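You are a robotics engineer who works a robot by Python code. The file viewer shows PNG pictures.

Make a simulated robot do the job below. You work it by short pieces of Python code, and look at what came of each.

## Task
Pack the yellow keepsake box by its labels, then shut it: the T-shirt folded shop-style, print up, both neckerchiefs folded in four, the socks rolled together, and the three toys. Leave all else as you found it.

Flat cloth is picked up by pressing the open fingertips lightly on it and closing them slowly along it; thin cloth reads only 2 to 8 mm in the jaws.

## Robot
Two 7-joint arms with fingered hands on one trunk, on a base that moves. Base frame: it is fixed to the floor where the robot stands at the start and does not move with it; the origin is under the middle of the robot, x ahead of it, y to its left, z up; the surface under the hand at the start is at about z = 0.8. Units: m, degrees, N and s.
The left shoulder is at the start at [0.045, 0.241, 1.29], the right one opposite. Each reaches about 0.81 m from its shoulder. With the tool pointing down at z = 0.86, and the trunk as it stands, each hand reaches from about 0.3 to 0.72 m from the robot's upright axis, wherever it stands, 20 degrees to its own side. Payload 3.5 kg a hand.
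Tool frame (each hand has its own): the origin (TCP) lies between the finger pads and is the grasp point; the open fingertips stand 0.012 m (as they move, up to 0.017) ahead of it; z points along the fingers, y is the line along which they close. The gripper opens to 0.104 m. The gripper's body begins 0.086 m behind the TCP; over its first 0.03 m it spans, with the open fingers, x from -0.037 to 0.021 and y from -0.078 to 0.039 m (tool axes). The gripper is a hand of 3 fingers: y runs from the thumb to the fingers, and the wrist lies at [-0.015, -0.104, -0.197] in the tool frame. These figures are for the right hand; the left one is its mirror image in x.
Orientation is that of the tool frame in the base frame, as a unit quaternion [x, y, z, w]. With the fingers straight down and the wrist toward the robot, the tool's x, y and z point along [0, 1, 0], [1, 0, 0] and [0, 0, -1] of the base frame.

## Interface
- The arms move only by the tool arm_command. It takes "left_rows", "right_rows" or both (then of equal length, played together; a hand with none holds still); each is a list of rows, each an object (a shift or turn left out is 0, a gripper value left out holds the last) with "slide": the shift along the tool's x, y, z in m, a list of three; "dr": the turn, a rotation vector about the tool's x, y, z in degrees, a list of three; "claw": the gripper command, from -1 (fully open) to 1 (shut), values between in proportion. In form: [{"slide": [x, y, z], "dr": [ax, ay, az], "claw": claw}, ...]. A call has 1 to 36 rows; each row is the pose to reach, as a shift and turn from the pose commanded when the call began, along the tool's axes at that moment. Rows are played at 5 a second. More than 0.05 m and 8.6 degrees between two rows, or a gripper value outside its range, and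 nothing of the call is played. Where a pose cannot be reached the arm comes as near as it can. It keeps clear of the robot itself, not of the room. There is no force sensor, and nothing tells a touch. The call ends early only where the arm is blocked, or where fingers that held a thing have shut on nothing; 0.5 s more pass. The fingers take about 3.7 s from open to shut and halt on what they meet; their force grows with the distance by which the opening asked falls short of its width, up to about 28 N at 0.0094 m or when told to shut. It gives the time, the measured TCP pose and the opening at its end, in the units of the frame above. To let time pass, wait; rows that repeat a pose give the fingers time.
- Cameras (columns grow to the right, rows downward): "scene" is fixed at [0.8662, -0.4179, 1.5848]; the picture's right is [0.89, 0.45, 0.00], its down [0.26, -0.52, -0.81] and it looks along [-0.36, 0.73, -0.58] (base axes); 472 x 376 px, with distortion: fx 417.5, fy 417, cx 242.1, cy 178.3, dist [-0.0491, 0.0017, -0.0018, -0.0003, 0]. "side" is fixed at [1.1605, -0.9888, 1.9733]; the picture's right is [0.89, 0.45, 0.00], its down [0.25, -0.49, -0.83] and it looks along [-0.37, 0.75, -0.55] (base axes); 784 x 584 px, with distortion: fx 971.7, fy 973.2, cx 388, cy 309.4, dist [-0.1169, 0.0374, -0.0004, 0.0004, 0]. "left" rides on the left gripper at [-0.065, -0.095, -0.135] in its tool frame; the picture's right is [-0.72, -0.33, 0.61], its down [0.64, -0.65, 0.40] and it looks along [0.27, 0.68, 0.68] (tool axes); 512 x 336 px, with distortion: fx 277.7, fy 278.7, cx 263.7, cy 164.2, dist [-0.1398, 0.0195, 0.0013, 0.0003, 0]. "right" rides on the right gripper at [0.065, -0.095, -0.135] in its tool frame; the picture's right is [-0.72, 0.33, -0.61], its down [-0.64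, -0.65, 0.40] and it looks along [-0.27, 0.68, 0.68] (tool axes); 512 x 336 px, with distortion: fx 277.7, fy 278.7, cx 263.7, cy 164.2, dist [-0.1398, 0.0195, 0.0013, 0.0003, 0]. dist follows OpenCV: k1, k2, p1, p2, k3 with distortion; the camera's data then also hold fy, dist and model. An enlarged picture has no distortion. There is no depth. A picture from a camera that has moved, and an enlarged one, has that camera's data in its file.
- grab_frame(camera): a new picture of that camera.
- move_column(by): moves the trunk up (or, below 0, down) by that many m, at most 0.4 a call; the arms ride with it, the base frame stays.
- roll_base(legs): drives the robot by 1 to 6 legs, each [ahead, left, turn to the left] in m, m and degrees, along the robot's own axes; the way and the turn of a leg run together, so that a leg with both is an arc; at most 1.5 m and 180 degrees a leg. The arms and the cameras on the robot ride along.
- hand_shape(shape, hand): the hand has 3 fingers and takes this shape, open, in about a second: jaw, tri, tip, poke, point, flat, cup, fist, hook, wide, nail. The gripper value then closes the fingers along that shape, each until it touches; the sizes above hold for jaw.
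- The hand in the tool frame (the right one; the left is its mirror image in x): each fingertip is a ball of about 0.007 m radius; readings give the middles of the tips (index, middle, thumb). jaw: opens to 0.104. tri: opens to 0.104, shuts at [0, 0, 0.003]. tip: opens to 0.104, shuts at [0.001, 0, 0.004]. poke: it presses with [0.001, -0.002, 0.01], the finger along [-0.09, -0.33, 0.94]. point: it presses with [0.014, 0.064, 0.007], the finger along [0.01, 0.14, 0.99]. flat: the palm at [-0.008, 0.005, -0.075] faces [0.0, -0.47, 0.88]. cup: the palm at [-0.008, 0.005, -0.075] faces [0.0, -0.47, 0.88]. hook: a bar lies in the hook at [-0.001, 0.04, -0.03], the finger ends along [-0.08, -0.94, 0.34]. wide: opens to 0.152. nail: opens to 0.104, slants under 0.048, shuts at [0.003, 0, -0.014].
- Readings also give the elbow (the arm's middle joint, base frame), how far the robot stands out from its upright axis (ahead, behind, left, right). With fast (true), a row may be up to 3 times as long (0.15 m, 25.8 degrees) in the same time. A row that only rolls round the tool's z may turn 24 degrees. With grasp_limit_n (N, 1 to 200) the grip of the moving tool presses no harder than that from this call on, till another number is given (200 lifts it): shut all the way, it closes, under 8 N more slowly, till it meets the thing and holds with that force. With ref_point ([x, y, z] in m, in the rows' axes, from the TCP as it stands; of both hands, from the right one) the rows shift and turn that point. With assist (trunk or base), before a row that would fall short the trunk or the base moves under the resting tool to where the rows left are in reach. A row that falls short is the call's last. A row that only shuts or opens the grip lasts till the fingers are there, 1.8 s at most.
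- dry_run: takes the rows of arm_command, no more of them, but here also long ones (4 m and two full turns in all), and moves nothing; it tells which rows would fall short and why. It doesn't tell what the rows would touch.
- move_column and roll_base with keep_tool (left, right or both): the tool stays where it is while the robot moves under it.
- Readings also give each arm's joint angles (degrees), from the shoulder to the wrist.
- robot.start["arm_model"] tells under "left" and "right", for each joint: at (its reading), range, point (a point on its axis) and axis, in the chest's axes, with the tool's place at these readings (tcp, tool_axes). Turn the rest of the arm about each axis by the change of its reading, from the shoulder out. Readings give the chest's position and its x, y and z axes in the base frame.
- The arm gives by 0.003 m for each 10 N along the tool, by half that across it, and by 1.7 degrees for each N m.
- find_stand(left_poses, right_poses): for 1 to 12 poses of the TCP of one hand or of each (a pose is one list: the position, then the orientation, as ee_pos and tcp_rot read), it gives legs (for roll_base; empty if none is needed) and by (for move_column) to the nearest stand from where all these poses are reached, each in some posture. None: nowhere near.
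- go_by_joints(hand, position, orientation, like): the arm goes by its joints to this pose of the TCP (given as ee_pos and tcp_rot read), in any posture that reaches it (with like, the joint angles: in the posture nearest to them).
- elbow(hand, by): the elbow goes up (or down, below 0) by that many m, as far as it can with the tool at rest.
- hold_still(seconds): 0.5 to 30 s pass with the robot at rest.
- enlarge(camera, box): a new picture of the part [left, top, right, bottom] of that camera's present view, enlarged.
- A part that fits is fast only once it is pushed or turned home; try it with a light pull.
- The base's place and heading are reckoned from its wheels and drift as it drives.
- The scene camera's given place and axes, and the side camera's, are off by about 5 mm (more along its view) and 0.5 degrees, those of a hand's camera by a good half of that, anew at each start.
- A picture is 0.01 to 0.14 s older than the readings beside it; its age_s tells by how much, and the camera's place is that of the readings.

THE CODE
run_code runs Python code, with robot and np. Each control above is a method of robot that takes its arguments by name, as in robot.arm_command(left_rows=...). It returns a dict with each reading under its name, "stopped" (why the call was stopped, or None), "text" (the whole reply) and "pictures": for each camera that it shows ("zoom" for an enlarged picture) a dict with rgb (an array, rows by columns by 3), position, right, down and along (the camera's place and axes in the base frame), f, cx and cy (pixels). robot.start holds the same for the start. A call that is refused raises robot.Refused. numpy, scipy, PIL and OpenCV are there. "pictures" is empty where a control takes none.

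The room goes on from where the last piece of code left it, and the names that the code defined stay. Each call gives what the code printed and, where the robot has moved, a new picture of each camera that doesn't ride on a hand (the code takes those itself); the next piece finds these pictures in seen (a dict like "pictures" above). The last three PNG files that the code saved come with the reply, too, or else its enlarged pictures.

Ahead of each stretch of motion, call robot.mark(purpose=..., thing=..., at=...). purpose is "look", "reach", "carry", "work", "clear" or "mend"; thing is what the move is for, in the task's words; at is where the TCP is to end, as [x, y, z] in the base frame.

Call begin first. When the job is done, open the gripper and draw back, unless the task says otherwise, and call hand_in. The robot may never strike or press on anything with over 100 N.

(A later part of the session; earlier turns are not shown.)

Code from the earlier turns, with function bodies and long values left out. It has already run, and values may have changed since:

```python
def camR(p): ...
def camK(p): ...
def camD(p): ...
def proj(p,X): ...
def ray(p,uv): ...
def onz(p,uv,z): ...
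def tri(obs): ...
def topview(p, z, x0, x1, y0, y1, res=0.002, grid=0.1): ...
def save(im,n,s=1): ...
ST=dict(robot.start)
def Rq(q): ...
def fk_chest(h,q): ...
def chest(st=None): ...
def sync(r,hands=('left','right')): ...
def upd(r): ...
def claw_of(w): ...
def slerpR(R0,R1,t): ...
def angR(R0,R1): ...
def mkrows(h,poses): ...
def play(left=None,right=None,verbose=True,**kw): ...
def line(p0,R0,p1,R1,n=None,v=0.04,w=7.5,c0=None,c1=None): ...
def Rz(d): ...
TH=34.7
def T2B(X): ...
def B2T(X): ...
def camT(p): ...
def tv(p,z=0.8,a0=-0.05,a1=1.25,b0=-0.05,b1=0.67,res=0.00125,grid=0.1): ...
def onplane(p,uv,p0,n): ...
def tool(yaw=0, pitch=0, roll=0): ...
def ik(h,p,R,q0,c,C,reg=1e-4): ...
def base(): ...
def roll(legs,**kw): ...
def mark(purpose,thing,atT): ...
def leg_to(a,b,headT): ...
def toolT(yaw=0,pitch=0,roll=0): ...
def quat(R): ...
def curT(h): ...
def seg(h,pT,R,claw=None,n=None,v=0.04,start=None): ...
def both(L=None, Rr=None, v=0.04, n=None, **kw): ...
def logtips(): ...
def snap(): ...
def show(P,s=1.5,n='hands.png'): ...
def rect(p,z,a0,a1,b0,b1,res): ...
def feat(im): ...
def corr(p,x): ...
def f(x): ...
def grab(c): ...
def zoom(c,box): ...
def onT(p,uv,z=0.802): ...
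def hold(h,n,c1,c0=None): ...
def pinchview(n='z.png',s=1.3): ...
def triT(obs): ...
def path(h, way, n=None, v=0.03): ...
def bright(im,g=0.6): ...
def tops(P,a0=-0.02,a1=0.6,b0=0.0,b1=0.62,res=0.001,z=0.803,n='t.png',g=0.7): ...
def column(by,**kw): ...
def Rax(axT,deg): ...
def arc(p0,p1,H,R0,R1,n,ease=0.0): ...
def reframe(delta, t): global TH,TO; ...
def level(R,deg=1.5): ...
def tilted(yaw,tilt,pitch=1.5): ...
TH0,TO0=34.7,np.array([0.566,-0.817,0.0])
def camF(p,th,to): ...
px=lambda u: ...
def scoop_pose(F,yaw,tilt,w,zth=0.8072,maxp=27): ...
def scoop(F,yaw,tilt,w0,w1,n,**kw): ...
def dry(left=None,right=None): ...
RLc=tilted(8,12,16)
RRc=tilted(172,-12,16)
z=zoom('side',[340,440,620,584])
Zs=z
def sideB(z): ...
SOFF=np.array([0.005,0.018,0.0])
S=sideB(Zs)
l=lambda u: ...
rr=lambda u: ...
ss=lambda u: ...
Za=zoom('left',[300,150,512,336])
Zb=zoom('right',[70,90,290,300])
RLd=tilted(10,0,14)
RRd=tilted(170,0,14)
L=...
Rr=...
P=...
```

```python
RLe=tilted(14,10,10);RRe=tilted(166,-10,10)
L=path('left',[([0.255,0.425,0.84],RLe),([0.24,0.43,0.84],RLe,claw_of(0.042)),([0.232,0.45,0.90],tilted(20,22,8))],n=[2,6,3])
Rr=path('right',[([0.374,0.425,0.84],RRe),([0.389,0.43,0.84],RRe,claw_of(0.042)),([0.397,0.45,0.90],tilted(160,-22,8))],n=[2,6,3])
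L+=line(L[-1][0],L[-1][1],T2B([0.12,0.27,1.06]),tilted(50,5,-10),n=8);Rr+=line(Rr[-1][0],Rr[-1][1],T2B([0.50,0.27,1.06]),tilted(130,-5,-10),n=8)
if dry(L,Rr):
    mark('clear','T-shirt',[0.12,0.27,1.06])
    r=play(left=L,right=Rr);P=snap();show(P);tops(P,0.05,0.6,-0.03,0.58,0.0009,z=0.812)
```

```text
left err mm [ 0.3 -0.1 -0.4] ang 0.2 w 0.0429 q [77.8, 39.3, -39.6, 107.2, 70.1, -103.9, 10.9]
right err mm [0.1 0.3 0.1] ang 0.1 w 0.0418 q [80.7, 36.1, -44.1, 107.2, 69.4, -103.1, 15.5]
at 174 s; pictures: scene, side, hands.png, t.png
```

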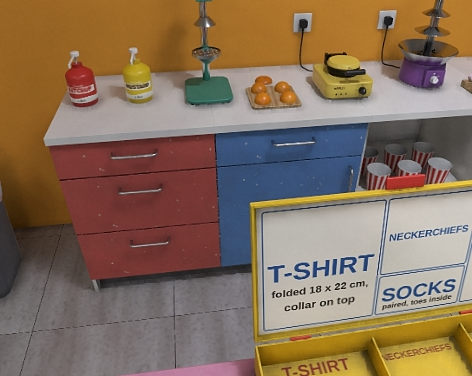

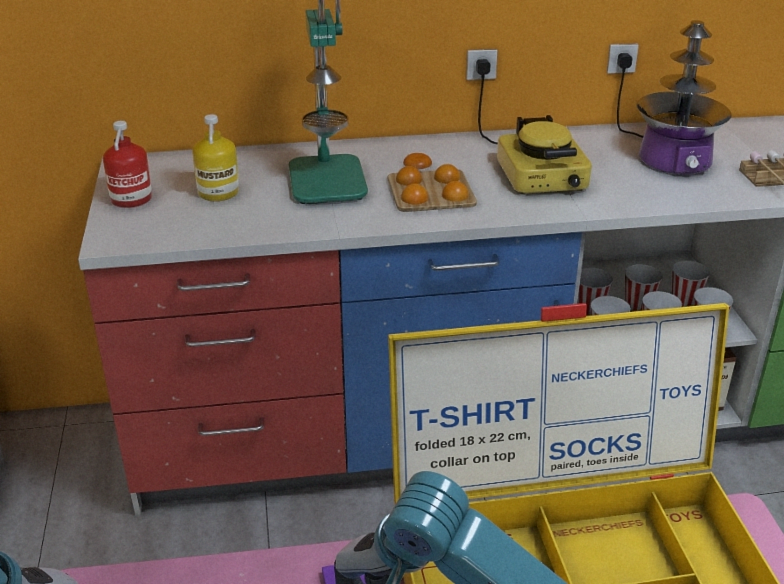

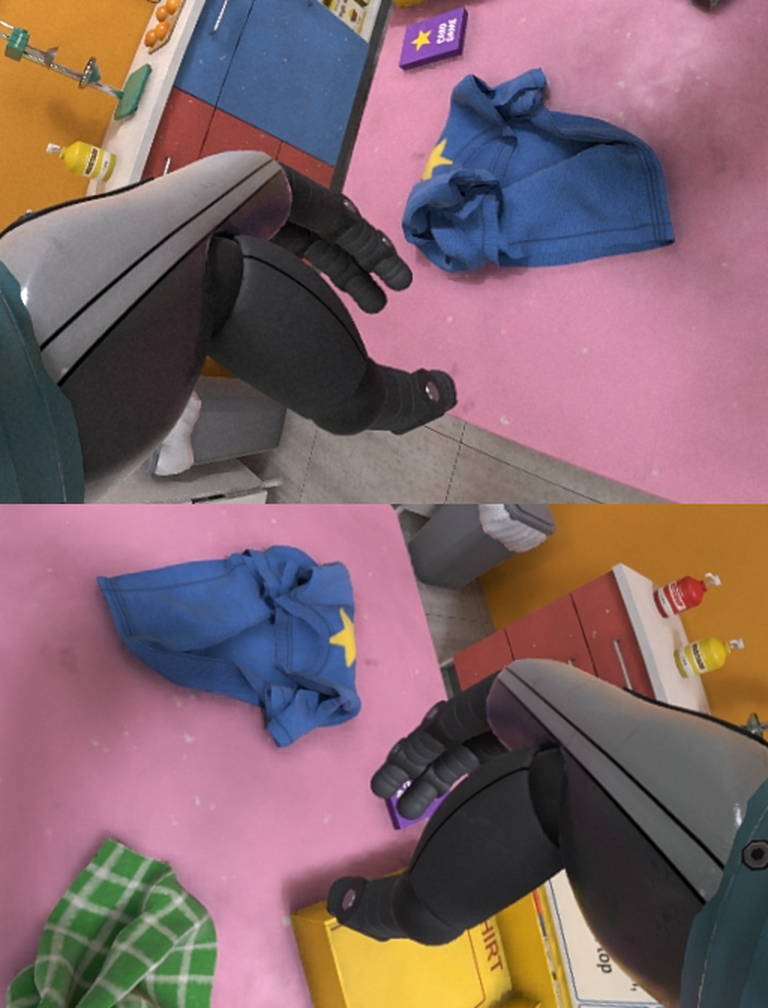

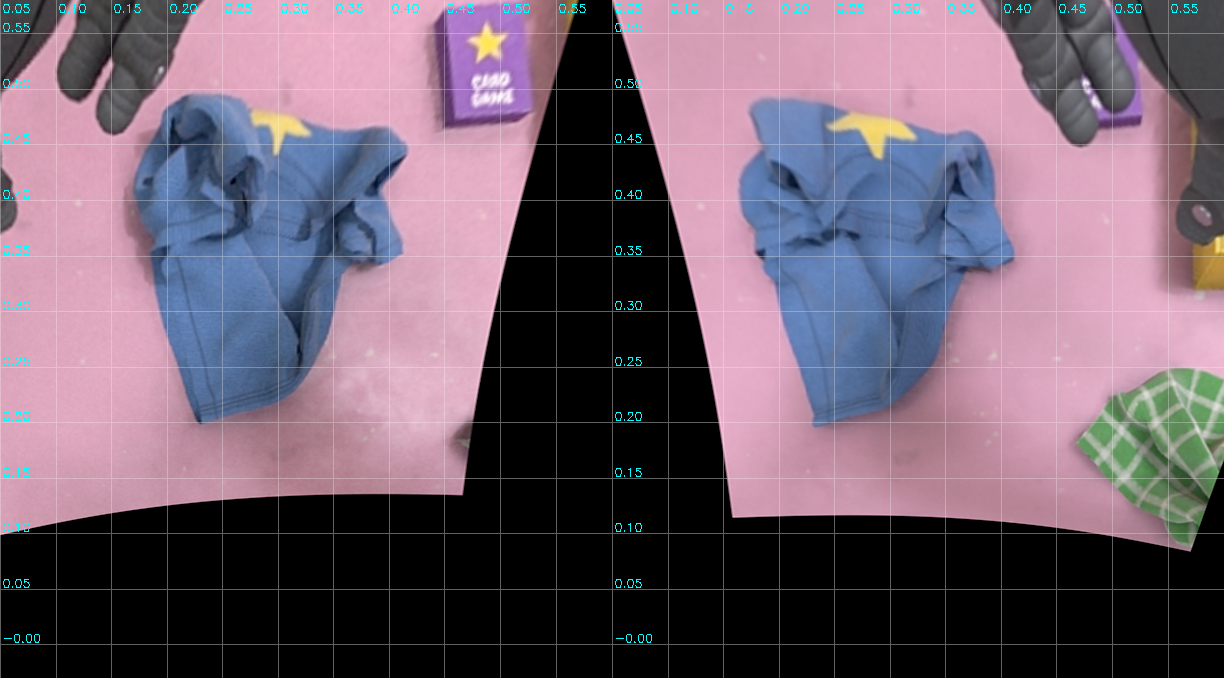

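```python
Za=zoom('left',[262,95,372,195]);Zb=zoom('right',[140,15,250,115])
save(bright(np.vstack([Za['rgb'],Zb['rgb']]),0.55),'z.png',1.9)
```

```text
at 174 s; pictures: z.png
```

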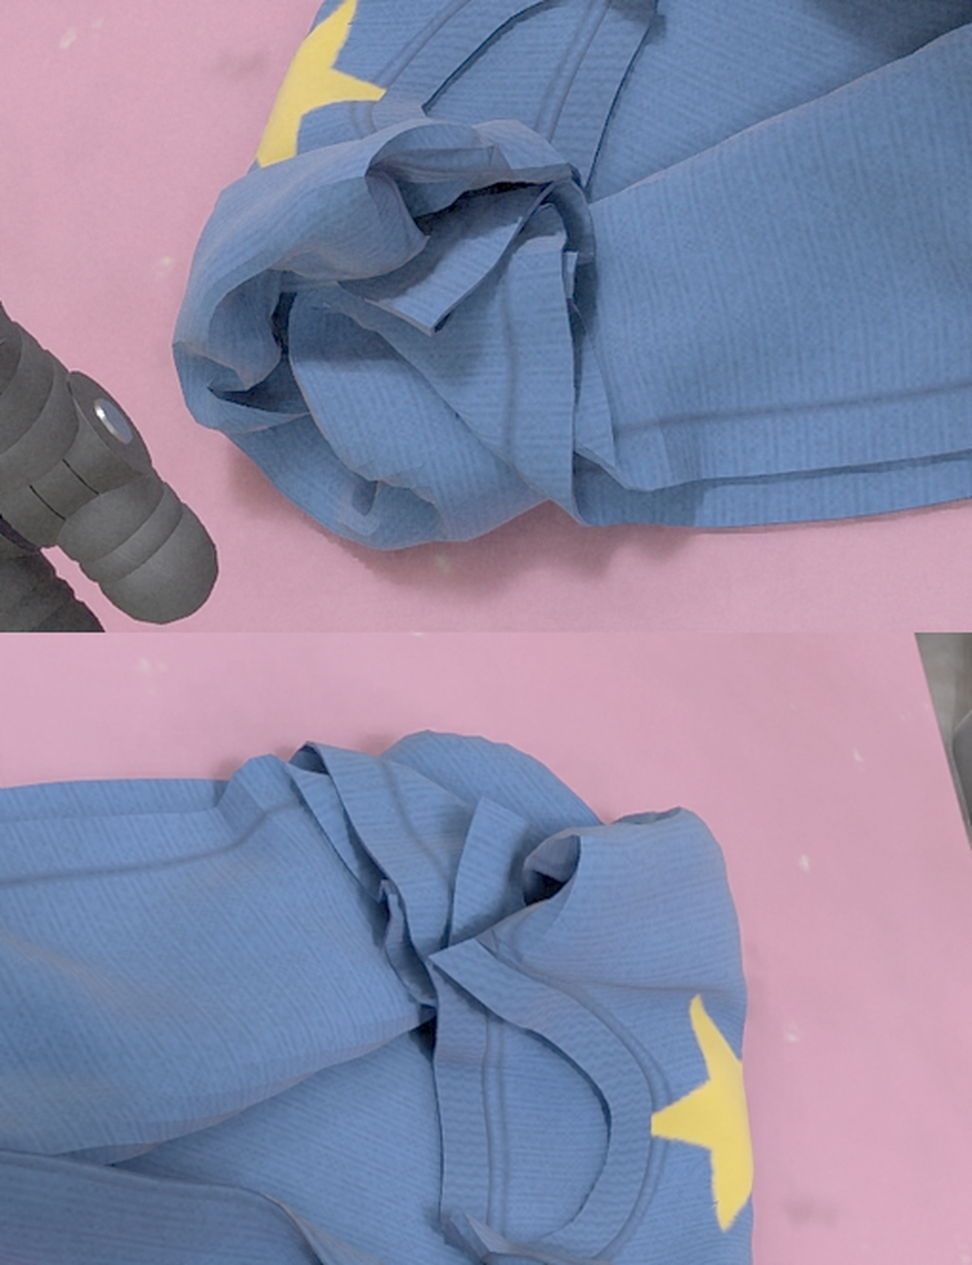

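```python
def tz(items,s=1.9,off=632):
    for n_,u,v in items: print(n_,triT([(Za,np.array(u)/s),(Zb,(np.array(v)-[0,off])/s)]))
tz([('hem corner L',(433,333),(482,797)),('hem fold',(585,525),(305,742)),('collar tip L',(585,178),(430,958)),('zig',(565,253),(385,885)),('star top',(386,93),(651,1125)),('shoulder loop',(370,170),(578,840))])
print(onT(P['left'],[(673/1.5,243/1.5),(668/1.5,200/1.5),(640/1.5,243/1.5)],0.804),onT(P['right'],[(97/1.5,73/1.5)],0.804))
```

```text
hem corner L (array([0.2182, 0.3792, 0.8547]), array([0.0003, 0.0003]))
hem fold (array([0.1832, 0.3494, 0.8167]), array([0.0003, 0.0003]))
collar tip L (array([0.2624, 0.3573, 0.8431]), array([0.0016, 0.0016]))
zig (array([0.2425, 0.3526, 0.8448]), array([0.0024, 0.0024]))
star top (array([0.2941, 0.4339, 0.819 ]), array([0.0003, 0.0003]))
shoulder loop (array([0.248 , 0.3865, 0.8848]), array([0.0007, 0.0007]))
[[0.2295 0.1999 0.804 ]
 [0.2677 0.2088 0.804 ]
 [0.2262 0.2268 0.804 ]] [[0.2266 0.1975 0.804 ]]
at 174 s; pictures: none, as the robot has not moved
```

```python
GR=np.array([0.239,0.238]);RR=toolT(104,1.5)
Rr=path('right',[([*(GR+[0.02,0]),0.88],RR,claw_of(0.04)),([*GR,0.82],RR),([*GR,0.8118],RR)],n=[9,3,2])
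L=path('left',[([0.08,0.32,1.02],toolT(65,0))],n=[9])
if dry(L,Rr):
    mark('mend','T-shirt hem',[*GR,0.812])
    r=play(left=L,right=Rr)
    r=play(right=path('right',[([*GR,0.8112],RR,1.0)],n=[10]),grasp_limit_n=8);logtips()
    if ST['right_gripper_width']>0.003:
        Rr=path('right',[([0.25,0.23,0.85],RR),([0.36,0.19,0.88],toolT(150,0))],n=[3,8])
        L=path('left',[([0.12,0.34,0.99],toolT(68,0)),([0.215,0.377,0.905],toolT(75,0),claw_of(0.036))],n=[5,6])
        if dry(L,Rr):
            r=play(left=L,right=Rr);logtips();P=snap();show(P)
```

```text
left err mm [ 0.1 -0.7 -0.5] ang 0.3 w 0.0429 q [69.0, 47.7, -38.5, 104.4, 64.6, -85.3, 15.7]
right err mm [-0.5  0.   1.7] ang 0.2 w 0.0414 q [59.7, 2.5, -77.9, 92.5, 14.9, -84.5, 67.3]
right err mm [-0.3  0.4  0.8] ang 0.3 w 0.0126 q [59.6, 2.5, -78.0, 92.4, 14.7, -84.4, 67.4]
left 0.19 0.0429 [[-0.0058, 0.0271, 0.0032], [0.0114, 0.0266, 0.003], [-0.0007, -0.0296, 0.0035]]
right 1.0 0.0126 [[0.0057, 0.0082, 0.0038], [-0.0104, 0.0108, 0.0038], [0.0013, -0.0071, 0.0015]]
left err mm [-0.2 -0.4 -0.5] ang 0.2 w 0.037 q [65.9, 23.6, -52.4, 88.7, 37.4, -77.7, 32.8]
right err mm [-0.8 -0.1  0.7] ang 0.3 w 0.0092 q [68.4, 36.2, -73.4, 119.6, 55.3, -64.4, 19.8]
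left 0.31 0.037 [[-0.0063, 0.0248, 0.0044], [0.0107, 0.0247, 0.0042], [-0.0004, -0.0254, 0.0028]]
right 1.0 0.0092 [[0.0064, 0.0073, 0.0022], [-0.0104, 0.0098, 0.0027], [0.0013, -0.0071, 0.0015]]
at 183 s; pictures: scene, side, hands.png
```

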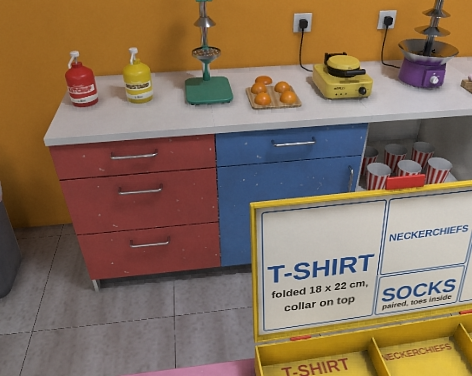

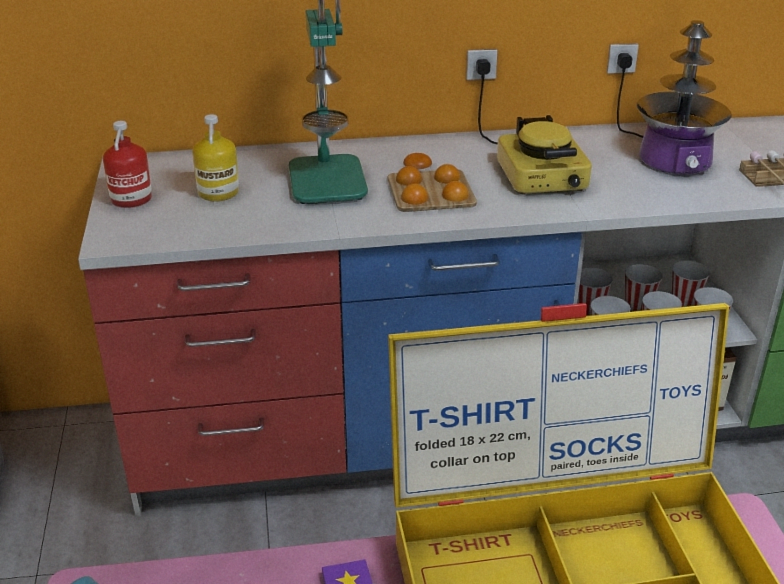

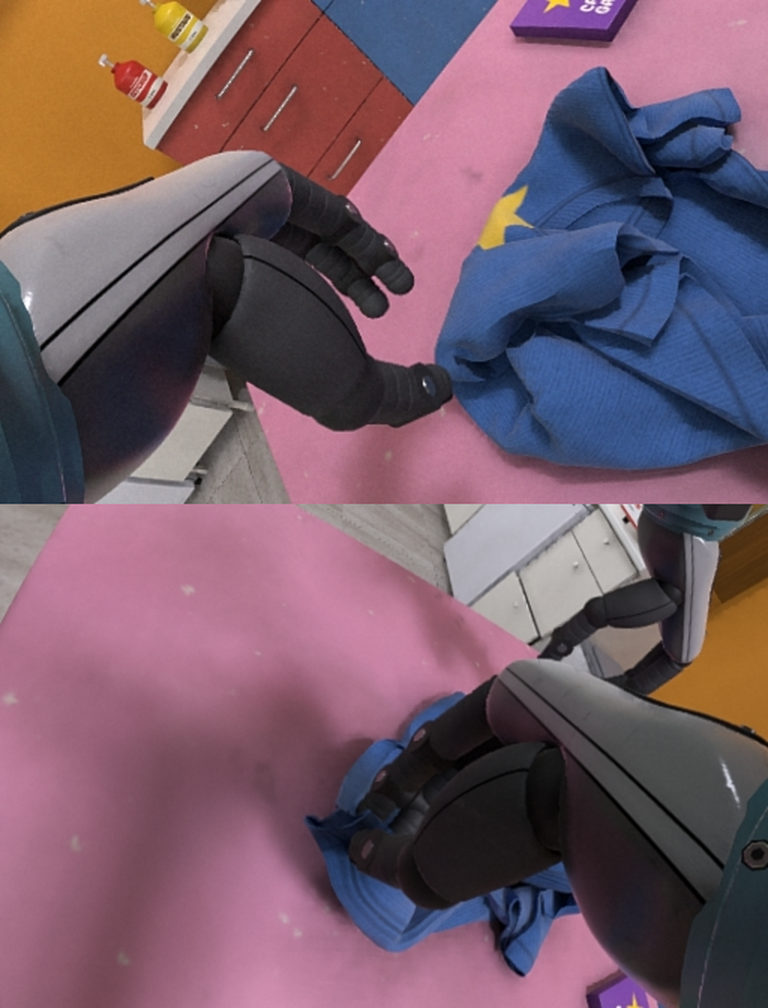

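```python
Z1=zoom('left',[370,130,500,260])
for zz in(0.83,0.84,0.85):print(zz,onT(P['left'],[(648/1.5,346/1.5),(680/1.5,253/1.5),(585/1.5,325/1.5)],zz)[:,:2].round(3).tolist())
e=onT(P['left'],[(648/1.5,346/1.5)],0.845)[0]
L=path('left',[([e[0]+0.004,e[1]+0.0,0.895],toolT(70,0))],n=[3])
if dry(L):
    r=play(left=L)
    uv=proj(grab('left'),T2B(e))[0];Z2=zoom('left',[uv[0]-65,uv[1]-80,uv[0]+65,uv[1]+50])
    save(bright(np.vstack([Z1['rgb'],Z2['rgb']]),0.55),'z.png',1.5)
```

```text
0.83 [[0.276, 0.319], [0.321, 0.333], [0.266, 0.348]]
0.84 [[0.275, 0.317], [0.318, 0.33], [0.266, 0.345]]
0.85 [[0.274, 0.314], [0.314, 0.327], [0.265, 0.341]]
left err mm [ 0.5 -0.5 -0.6] ang 0.3 w 0.037 q [62.6, 20.6, -57.2, 100.3, 33.0, -82.9, 40.5]
at 184 s; pictures: scene, side, z.png
```

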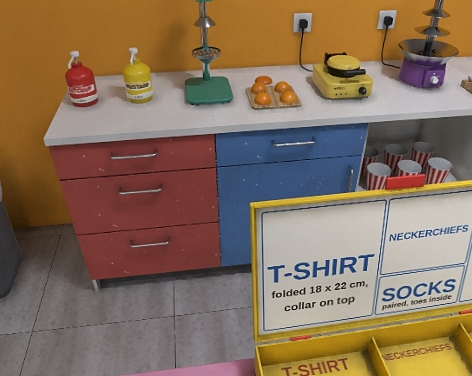

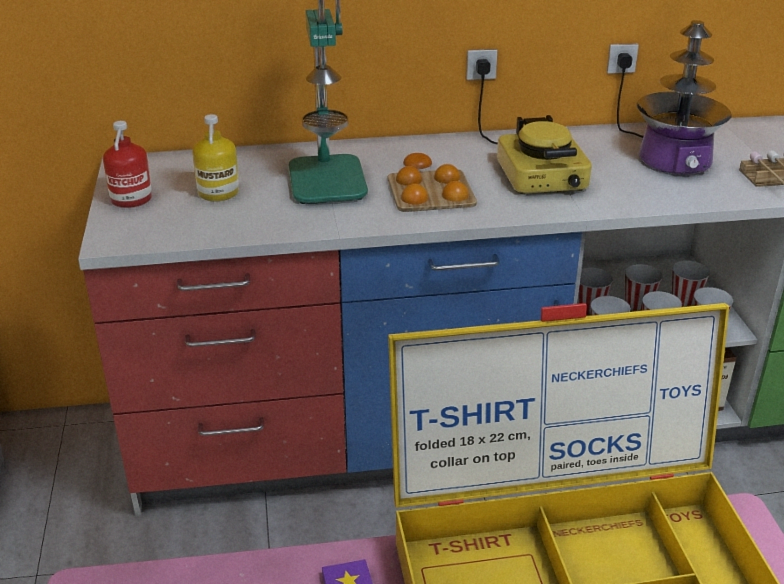

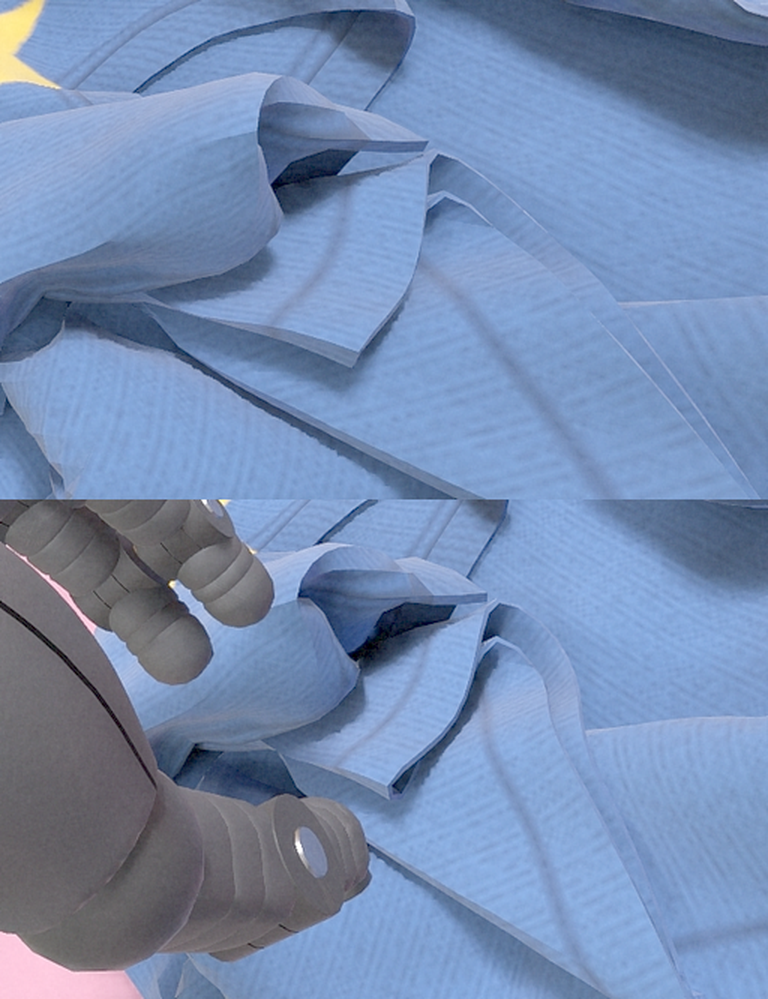

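```python
Za,Zb=Z1,Z2
tz([('corner',(355,366),(391,798)),('fold',(430,158),(489,603)),('seam',(148,296),(270,743)),('shoulder',(282,222),(358,670)),('loop',(262,140),(300,597)),('ridge',(612,305),(586,733))],1.5,499)
print(curT('left'),curT('right'))
```

```text
corner (array([0.2753, 0.3156, 0.8403]), array([0.0005, 0.0005]))
fold (array([0.3209, 0.3342, 0.8219]), array([0., 0.]))
seam (array([0.2642, 0.3548, 0.8335]), array([0.0004, 0.0004]))
shoulder (array([0.2915, 0.3417, 0.8388]), array([0.0002, 0.0002]))
loop (array([0.298 , 0.3436, 0.8664]), array([0.0006, 0.0006]))
ridge (array([0.3093, 0.2962, 0.8264]), array([0.0005, 0.0005]))
[0.2784 0.3154 0.895 ] [0.36 0.19 0.88]
at 184 s; pictures: none, as the robot has not moved
```

```python
RL=toolT(12,0)
L=path('left',[([0.279,0.317,0.872],RL,claw_of(0.028)),([0.281,0.32,0.838],RL)],n=[8,3])
if dry(L):
    mark('mend','T-shirt hem',[0.281,0.32,0.838])
    r=play(left=L);z0=zoom('left',[200,150,380,300])
    r=play(left=path('left',[([0.284,0.321,0.837],RL,1.0)],n=[7]),grasp_limit_n=8);logtips()
    r=play(left=path('left',[([0.262,0.29,0.875],RL)],n=[4]));logtips()
    P=snap();show(P)
```

```text
left err mm [ 0.  -0.3 -0.5] ang 0.4 w 0.0289 q [65.0, 19.4, -57.0, 73.0, 76.1, -67.7, -39.9]
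left err mm [-0.3  0.2 -0.5] ang 0.4 w 0.0122 q [65.2, 18.7, -57.1, 72.0, 76.0, -67.6, -40.0]
left 1.0 0.0122 [[-0.0064, 0.008, 0.0022], [0.0109, 0.0109, 0.0035], [-0.0012, -0.0055, -0.0003]]
right 1.0 0.0078 [[0.0064, 0.0073, 0.0022], [-0.0104, 0.0098, 0.0027], [0.0013, -0.0071, 0.0015]]
left err mm [-0.  -0.3 -0.6] ang 0.3 w 0.0122 q [65.3, 27.0, -56.9, 87.2, 77.5, -70.6, -31.8]
left 1.0 0.0122 [[-0.0064, 0.008, 0.0022], [0.0109, 0.0109, 0.0035], [-0.0012, -0.0063, 0.0009]]
right 1.0 0.0078 [[0.0064, 0.0073, 0.0022], [-0.0104, 0.0098, 0.0027], [0.0013, -0.0071, 0.0015]]
at 192 s; pictures: scene, side, hands.png
```

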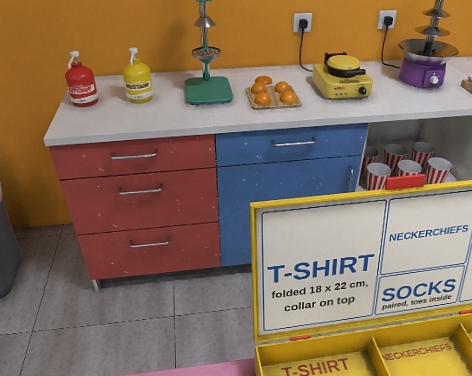

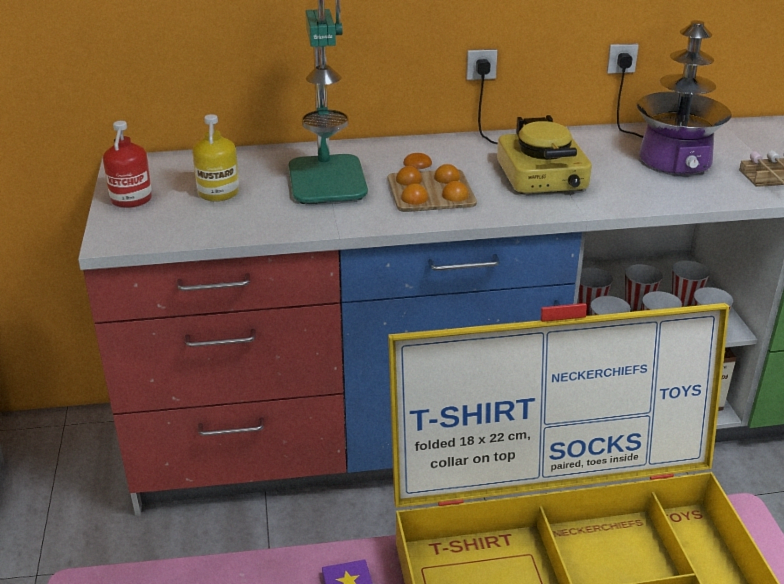

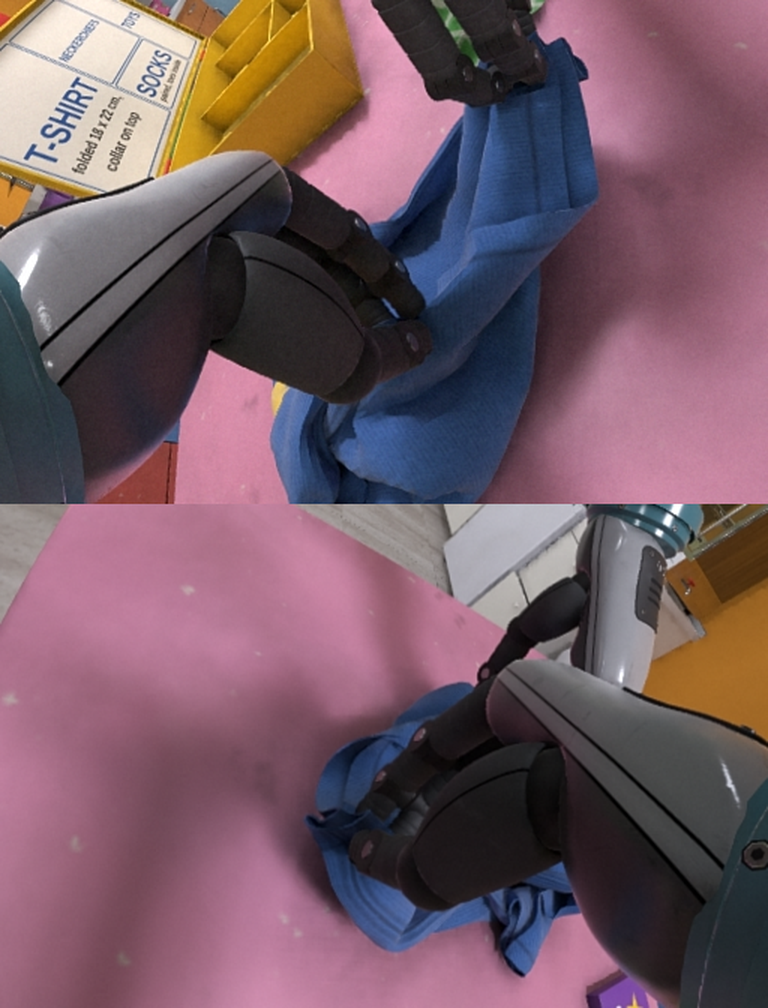

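```python
mark('mend','T-shirt hem',[0.18,0.16,0.93])
r=both(([0.18,0.17,0.93],tilted(10,12,0),None),([0.39,0.16,0.93],tilted(168,-12,0),None),n=8);logtips()
P=snap();show(P)
```

```text
left err mm [-0.1 -0.2 -0.8] ang 0.1 w 0.0118 q [55.7, 55.5, -49.3, 131.5, 73.9, -68.5, -19.0]
right err mm [-0.4 -0.  -0.4] ang 0.3 w 0.0078 q [74.3, 43.9, -72.4, 132.1, 62.2, -65.6, 4.1]
left 1.0 0.0118 [[-0.0064, 0.008, 0.0022], [0.0118, 0.01, 0.0031], [-0.0003, -0.006, 0.0005]]
right 1.0 0.0078 [[0.0064, 0.0073, 0.0022], [-0.0111, 0.008, 0.0032], [0.0013, -0.0071, 0.0015]]
at 195 s; pictures: scene, side, hands.png
```

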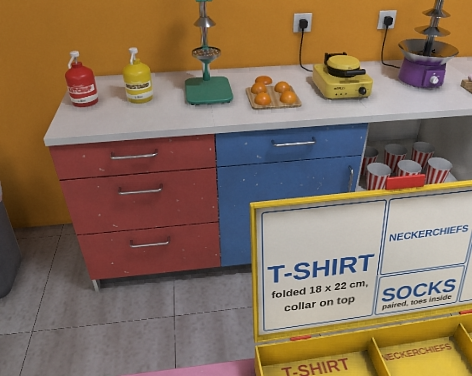

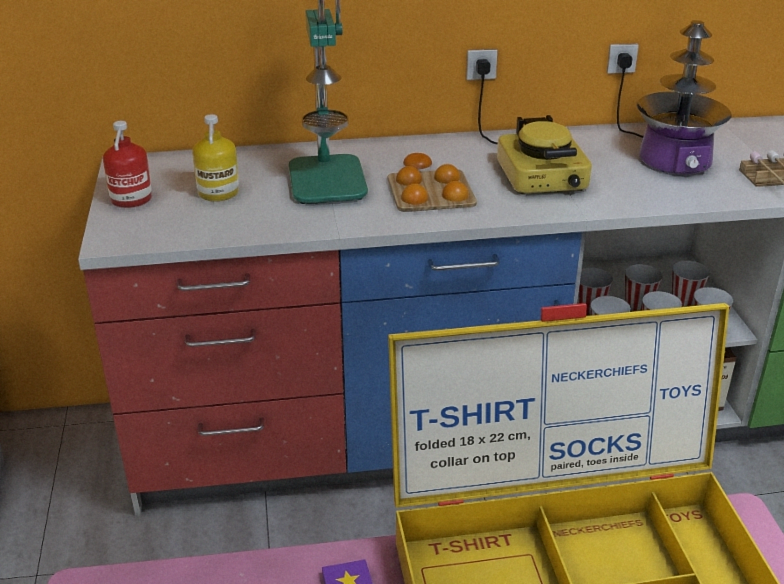

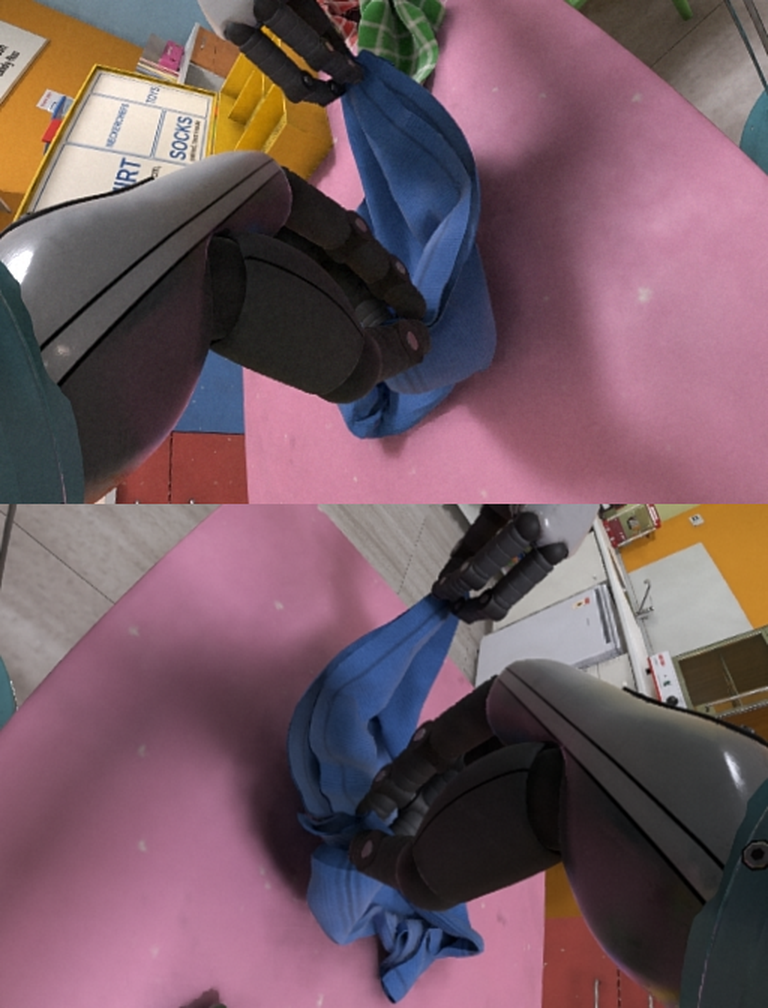

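```python
RL=toolT(4,1.5);RR=toolT(176,1.5)
L=path('left',[([0.135,0.13,0.92],tilted(6,8,0)),([0.133,0.085,0.86],RL),([0.133,0.066,0.826],RL)],n=[4,4,3]);Rr=path('right',[([0.398,0.13,0.92],tilted(174,-8,0)),([0.40,0.088,0.86],RR),([0.40,0.07,0.826],RR)],n=[4,4,3])
if dry(L,Rr):
    mark('mend','T-shirt hem',[0.133,0.066,0.816])
    r=play(left=L,right=Rr);logtips();P=snap();show(P)
```

```text
left err mm [-0.1 -0.1 -0.5] ang 0.1 w 0.0118 q [33.8, 71.7, -52.9, 132.9, 82.7, -50.6, -39.2]
right err mm [ 0.   0.6 -0.6] ang 0.4 w 0.0078 q [59.3, 50.2, -81.2, 132.8, 60.6, -52.4, -6.5]
left 1.0 0.0118 [[-0.0064, 0.008, 0.0022], [0.0105, 0.0111, 0.0032], [-0.0003, -0.006, 0.0005]]
right 1.0 0.0078 [[0.0064, 0.0073, 0.0022], [-0.0111, 0.008, 0.0032], [0.0013, -0.0071, 0.0015]]
at 198 s; pictures: scene, side, hands.png
```

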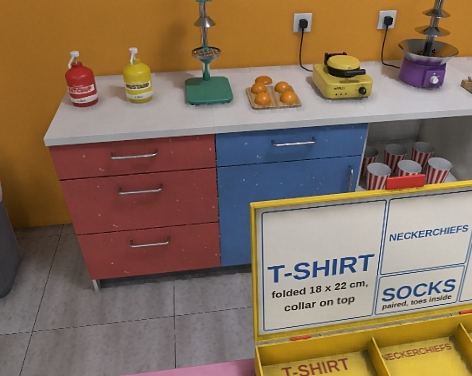

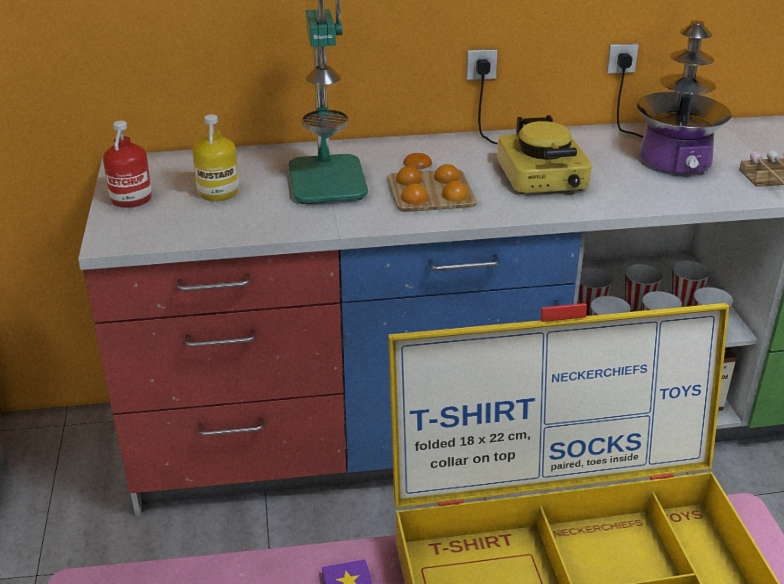

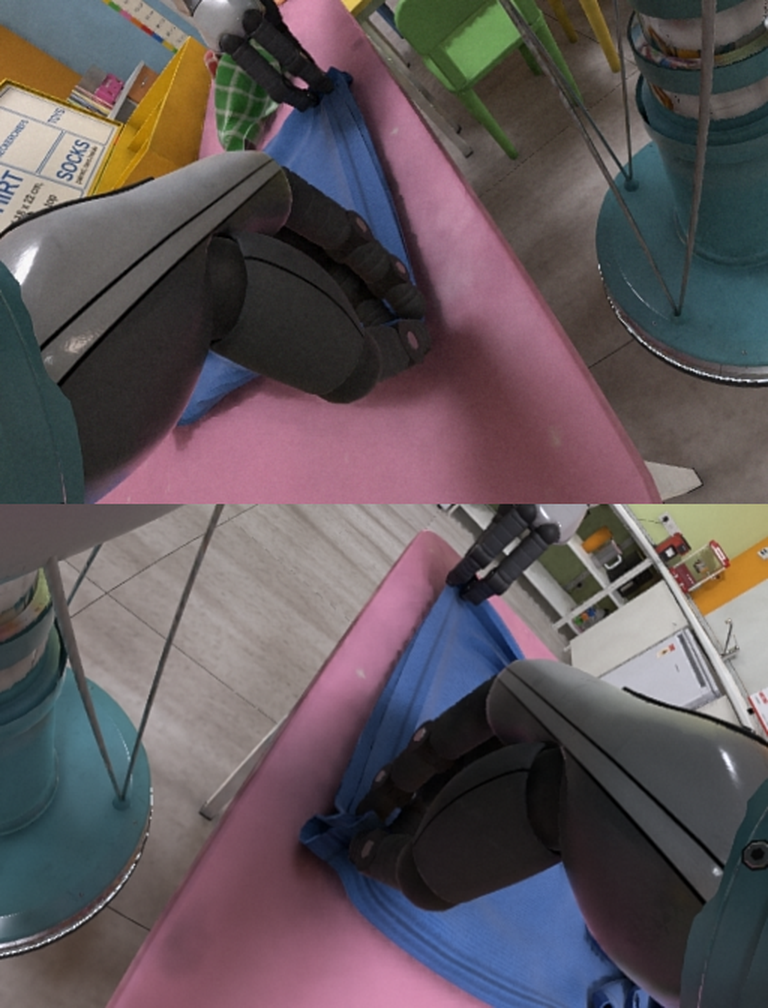

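```python
L=path('left',[([0.133,0.066,0.817],RL),([0.118,0.066,0.817],RL,claw_of(0.036)),([0.115,0.07,0.86],RL),([0.11,0.24,1.05],tilted(50,5,-10))],n=[2,7,2,7])
Rr=path('right',[([0.40,0.07,0.8155],RR),([0.419,0.07,0.8155],RR,claw_of(0.04)),([0.422,0.074,0.86],RR),([0.47,0.24,1.05],tilted(130,-5,-10))],n=[2,7,2,7])
if dry(L,Rr):
    mark('clear','T-shirt',[0.11,0.24,1.05])
    r=play(left=L,right=Rr);P=snap();show(P);tops(P,0.0,0.55,-0.03,0.58,0.0009,z=0.808)
```

```text
left err mm [ 0.4 -0.  -0.2] ang 0.2 w 0.0359 q [80.5, 48.9, -47.0, 115.0, 77.0, -96.8, 15.6]
right err mm [ 0.1 -0.3  0.4] ang 0.1 w 0.04 q [95.0, 42.3, -66.0, 114.3, 78.2, -89.7, 28.2]
at 202 s; pictures: scene, side, hands.png, t.png
```

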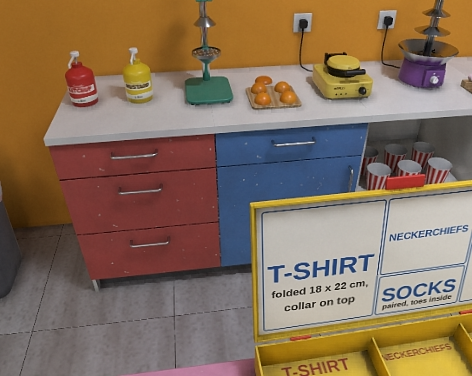

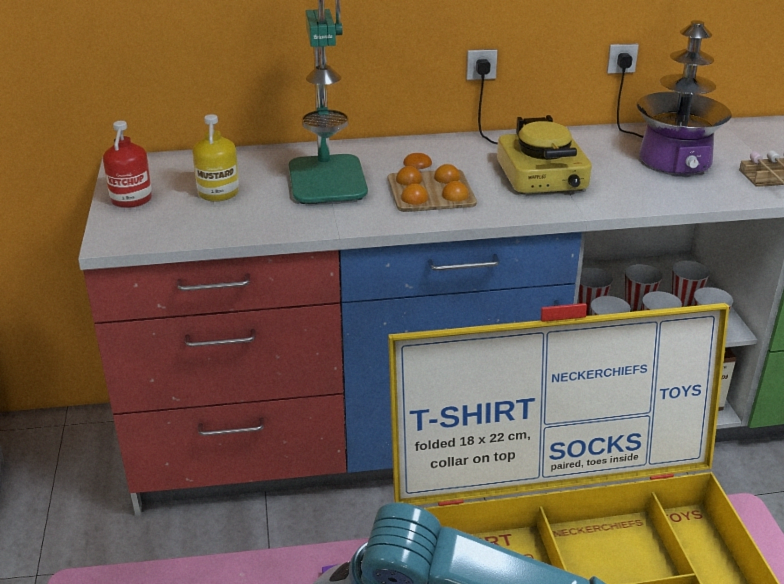

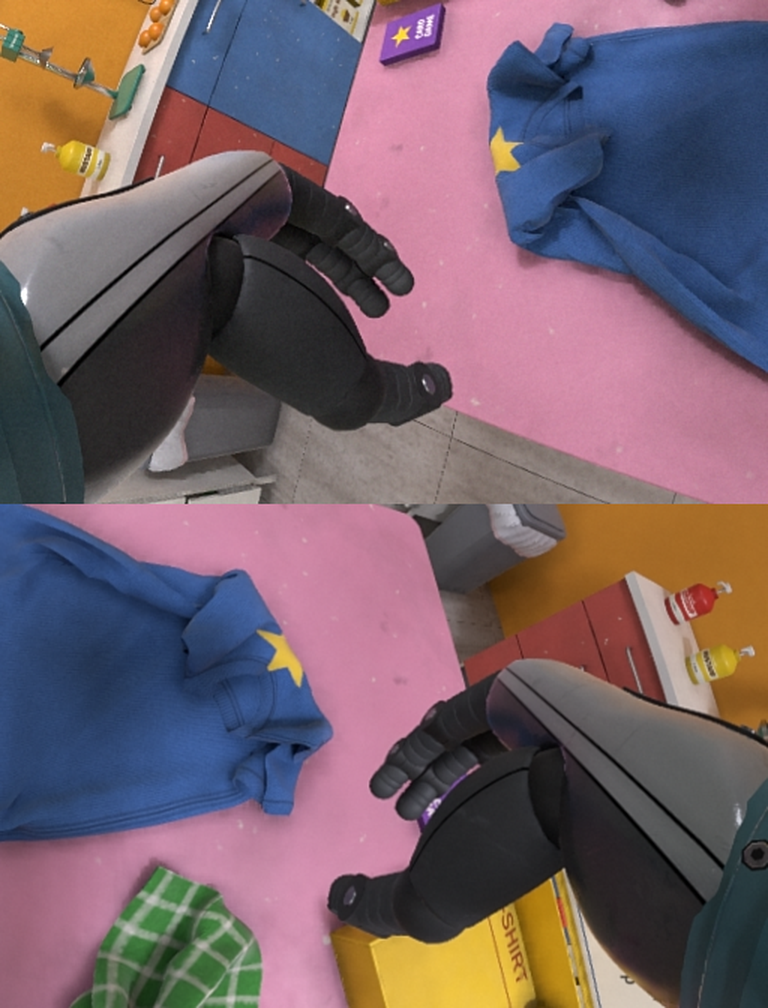

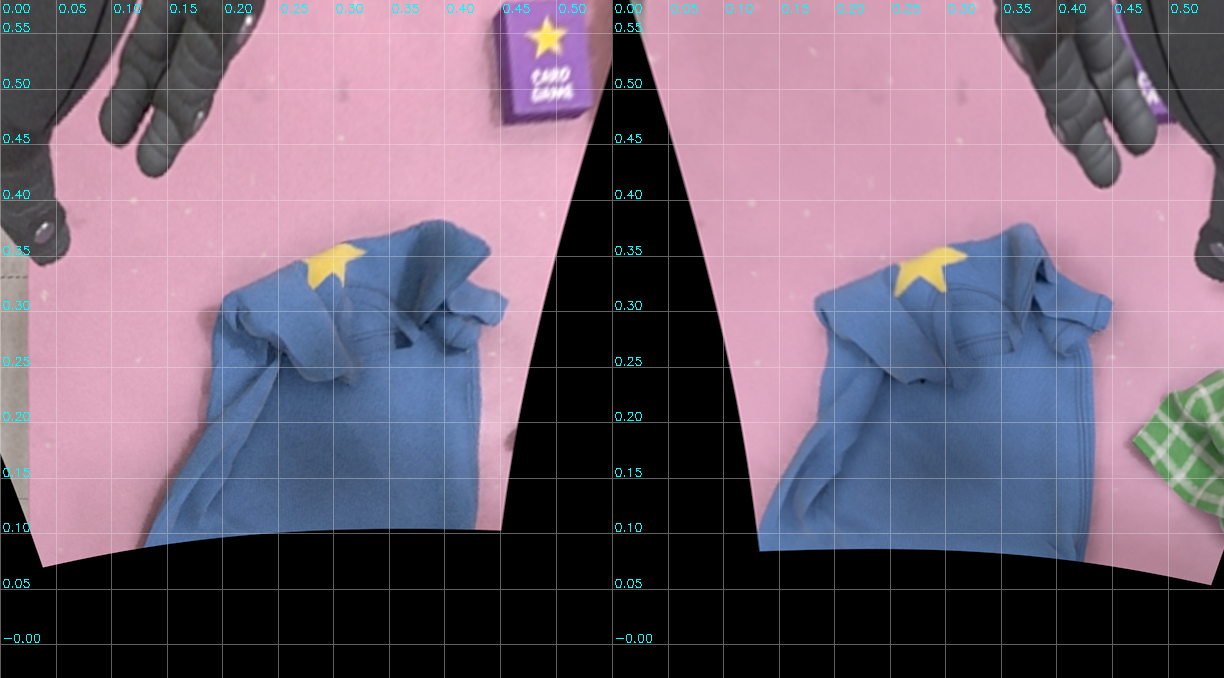

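```python
Za=zoom('left',[300,5,440,180]);Zb=zoom('right',[105,40,235,215])
A=Za['rgb'][:,90:430];B=Zb['rgb'][:,90:430]
save(bright(np.hstack([A,B]),0.55),'z.png',2.2)
```

```text
at 202 s; pictures: z.png
```

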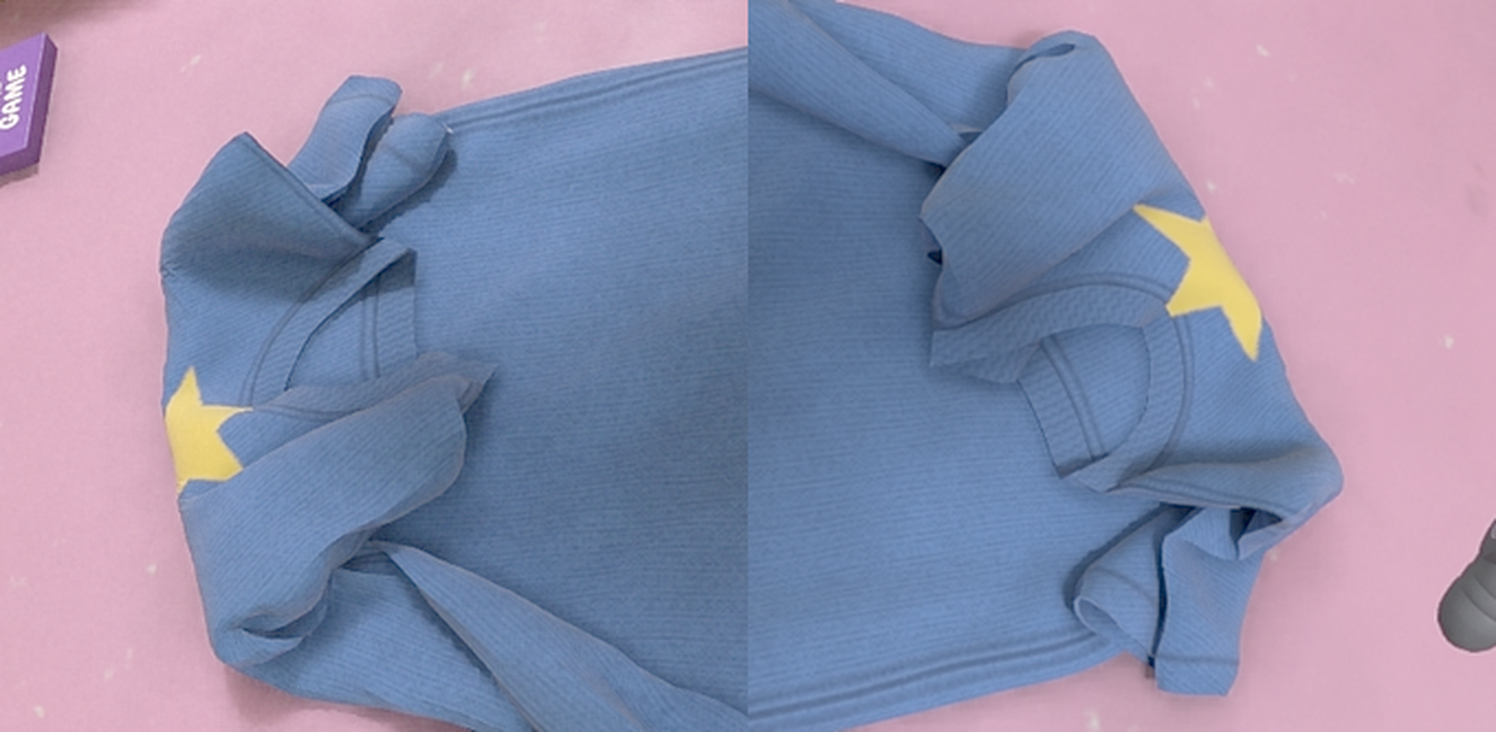

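```python
def tz2(items,s=2.2,x0=90,off=748):
    for n_,u,v in items:
        X,e=triT([(Za,np.array(u)/s+[x0,0]),(Zb,(np.array(v)-[off,0])/s+[x0,0])]);print(n_,X.round(3),e[0])
tz2([('tipL',(496,368),(932,366)),('tipR',(415,252),(1062,478)),('rib fold',(416,358),(1020,380)),('sh L',(463,470),(922,217)),('peak R',(247,133),(1262,512)),('R neck pt',(378,240),(1105,492)),('cuff R1',(350,76),(1230,693)),('cuff R2',(402,92),(1158,692)),('loop L',(245,630),(1075,45))])
```

```text
tipL [0.319 0.231 0.806] 0.0005
tipR [0.365 0.264 0.815] 0.001
rib fold [0.325 0.259 0.806] 0.0007
sh L [0.273 0.232 0.823] 0.0002
peak R [0.394 0.315 0.862] 0.004
R neck pt [0.371 0.278 0.816] 0.0014
cuff R1 [0.451 0.307 0.814] 0.0009
cuff R2 [0.445 0.286 0.805] 0.0007
loop L [0.207 0.292 0.835] 0.0002
at 202 s; pictures: none, as the robot has not moved
```

```python
RL=tilted(42,8,12);RR=tilted(168,-12,10)
GL=np.array([0.272,0.238,0.822]);GR=np.array([0.389,0.312,0.85])
L=path('left',[(GL+[-0.01,-0.008,0.05],RL,claw_of(0.034)),(GL,RL)],n=[7,4]);Rr=path('right',[(GR+[0.005,-0.01,0.05],RR,claw_of(0.03)),(GR,RR)],n=[7,4])
if dry(L,Rr):
    mark('mend','T-shirt shoulders',GL)
    r=play(left=L,right=Rr);pinchview('z0.png')
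    r=play(left=path('left',[(GL+[0.002,0.002,0],RL,1.0)],n=[8]),right=hold('right',8,1.0),grasp_limit_n=8);logtips();pinchview()
```

```text
left err mm [ 0.1  0.2 -0.5] ang 0.1 w 0.0348 q [46.5, 36.8, -63.5, 116.3, 26.1, -54.0, 20.9]
right err mm [-0.3  0.6 -0.9] ang 0.3 w 0.0314 q [67.5, 35.2, -71.0, 90.5, 81.3, -44.1, -38.9]
left err mm [ 0.2 -0.   0. ] ang 0.2 w 0.0078 q [46.7, 36.4, -63.6, 115.9, 26.1, -54.1, 20.9]
right err mm [-0.1  0.6 -0.4] ang 0.3 w 0.007 q [67.5, 35.3, -71.0, 90.6, 81.2, -44.2, -38.8]
left 1.0 0.0078 [[-0.0065, 0.0086, 0.0031], [0.0104, 0.01, 0.0026], [-0.0011, -0.0066, 0.0012]]
right 1.0 0.007 [[0.0065, 0.007, 0.0032], [-0.0097, 0.0096, 0.0035], [0.0011, -0.0067, 0.0018]]
at 208 s; pictures: scene, side, z0.png, z.png
```

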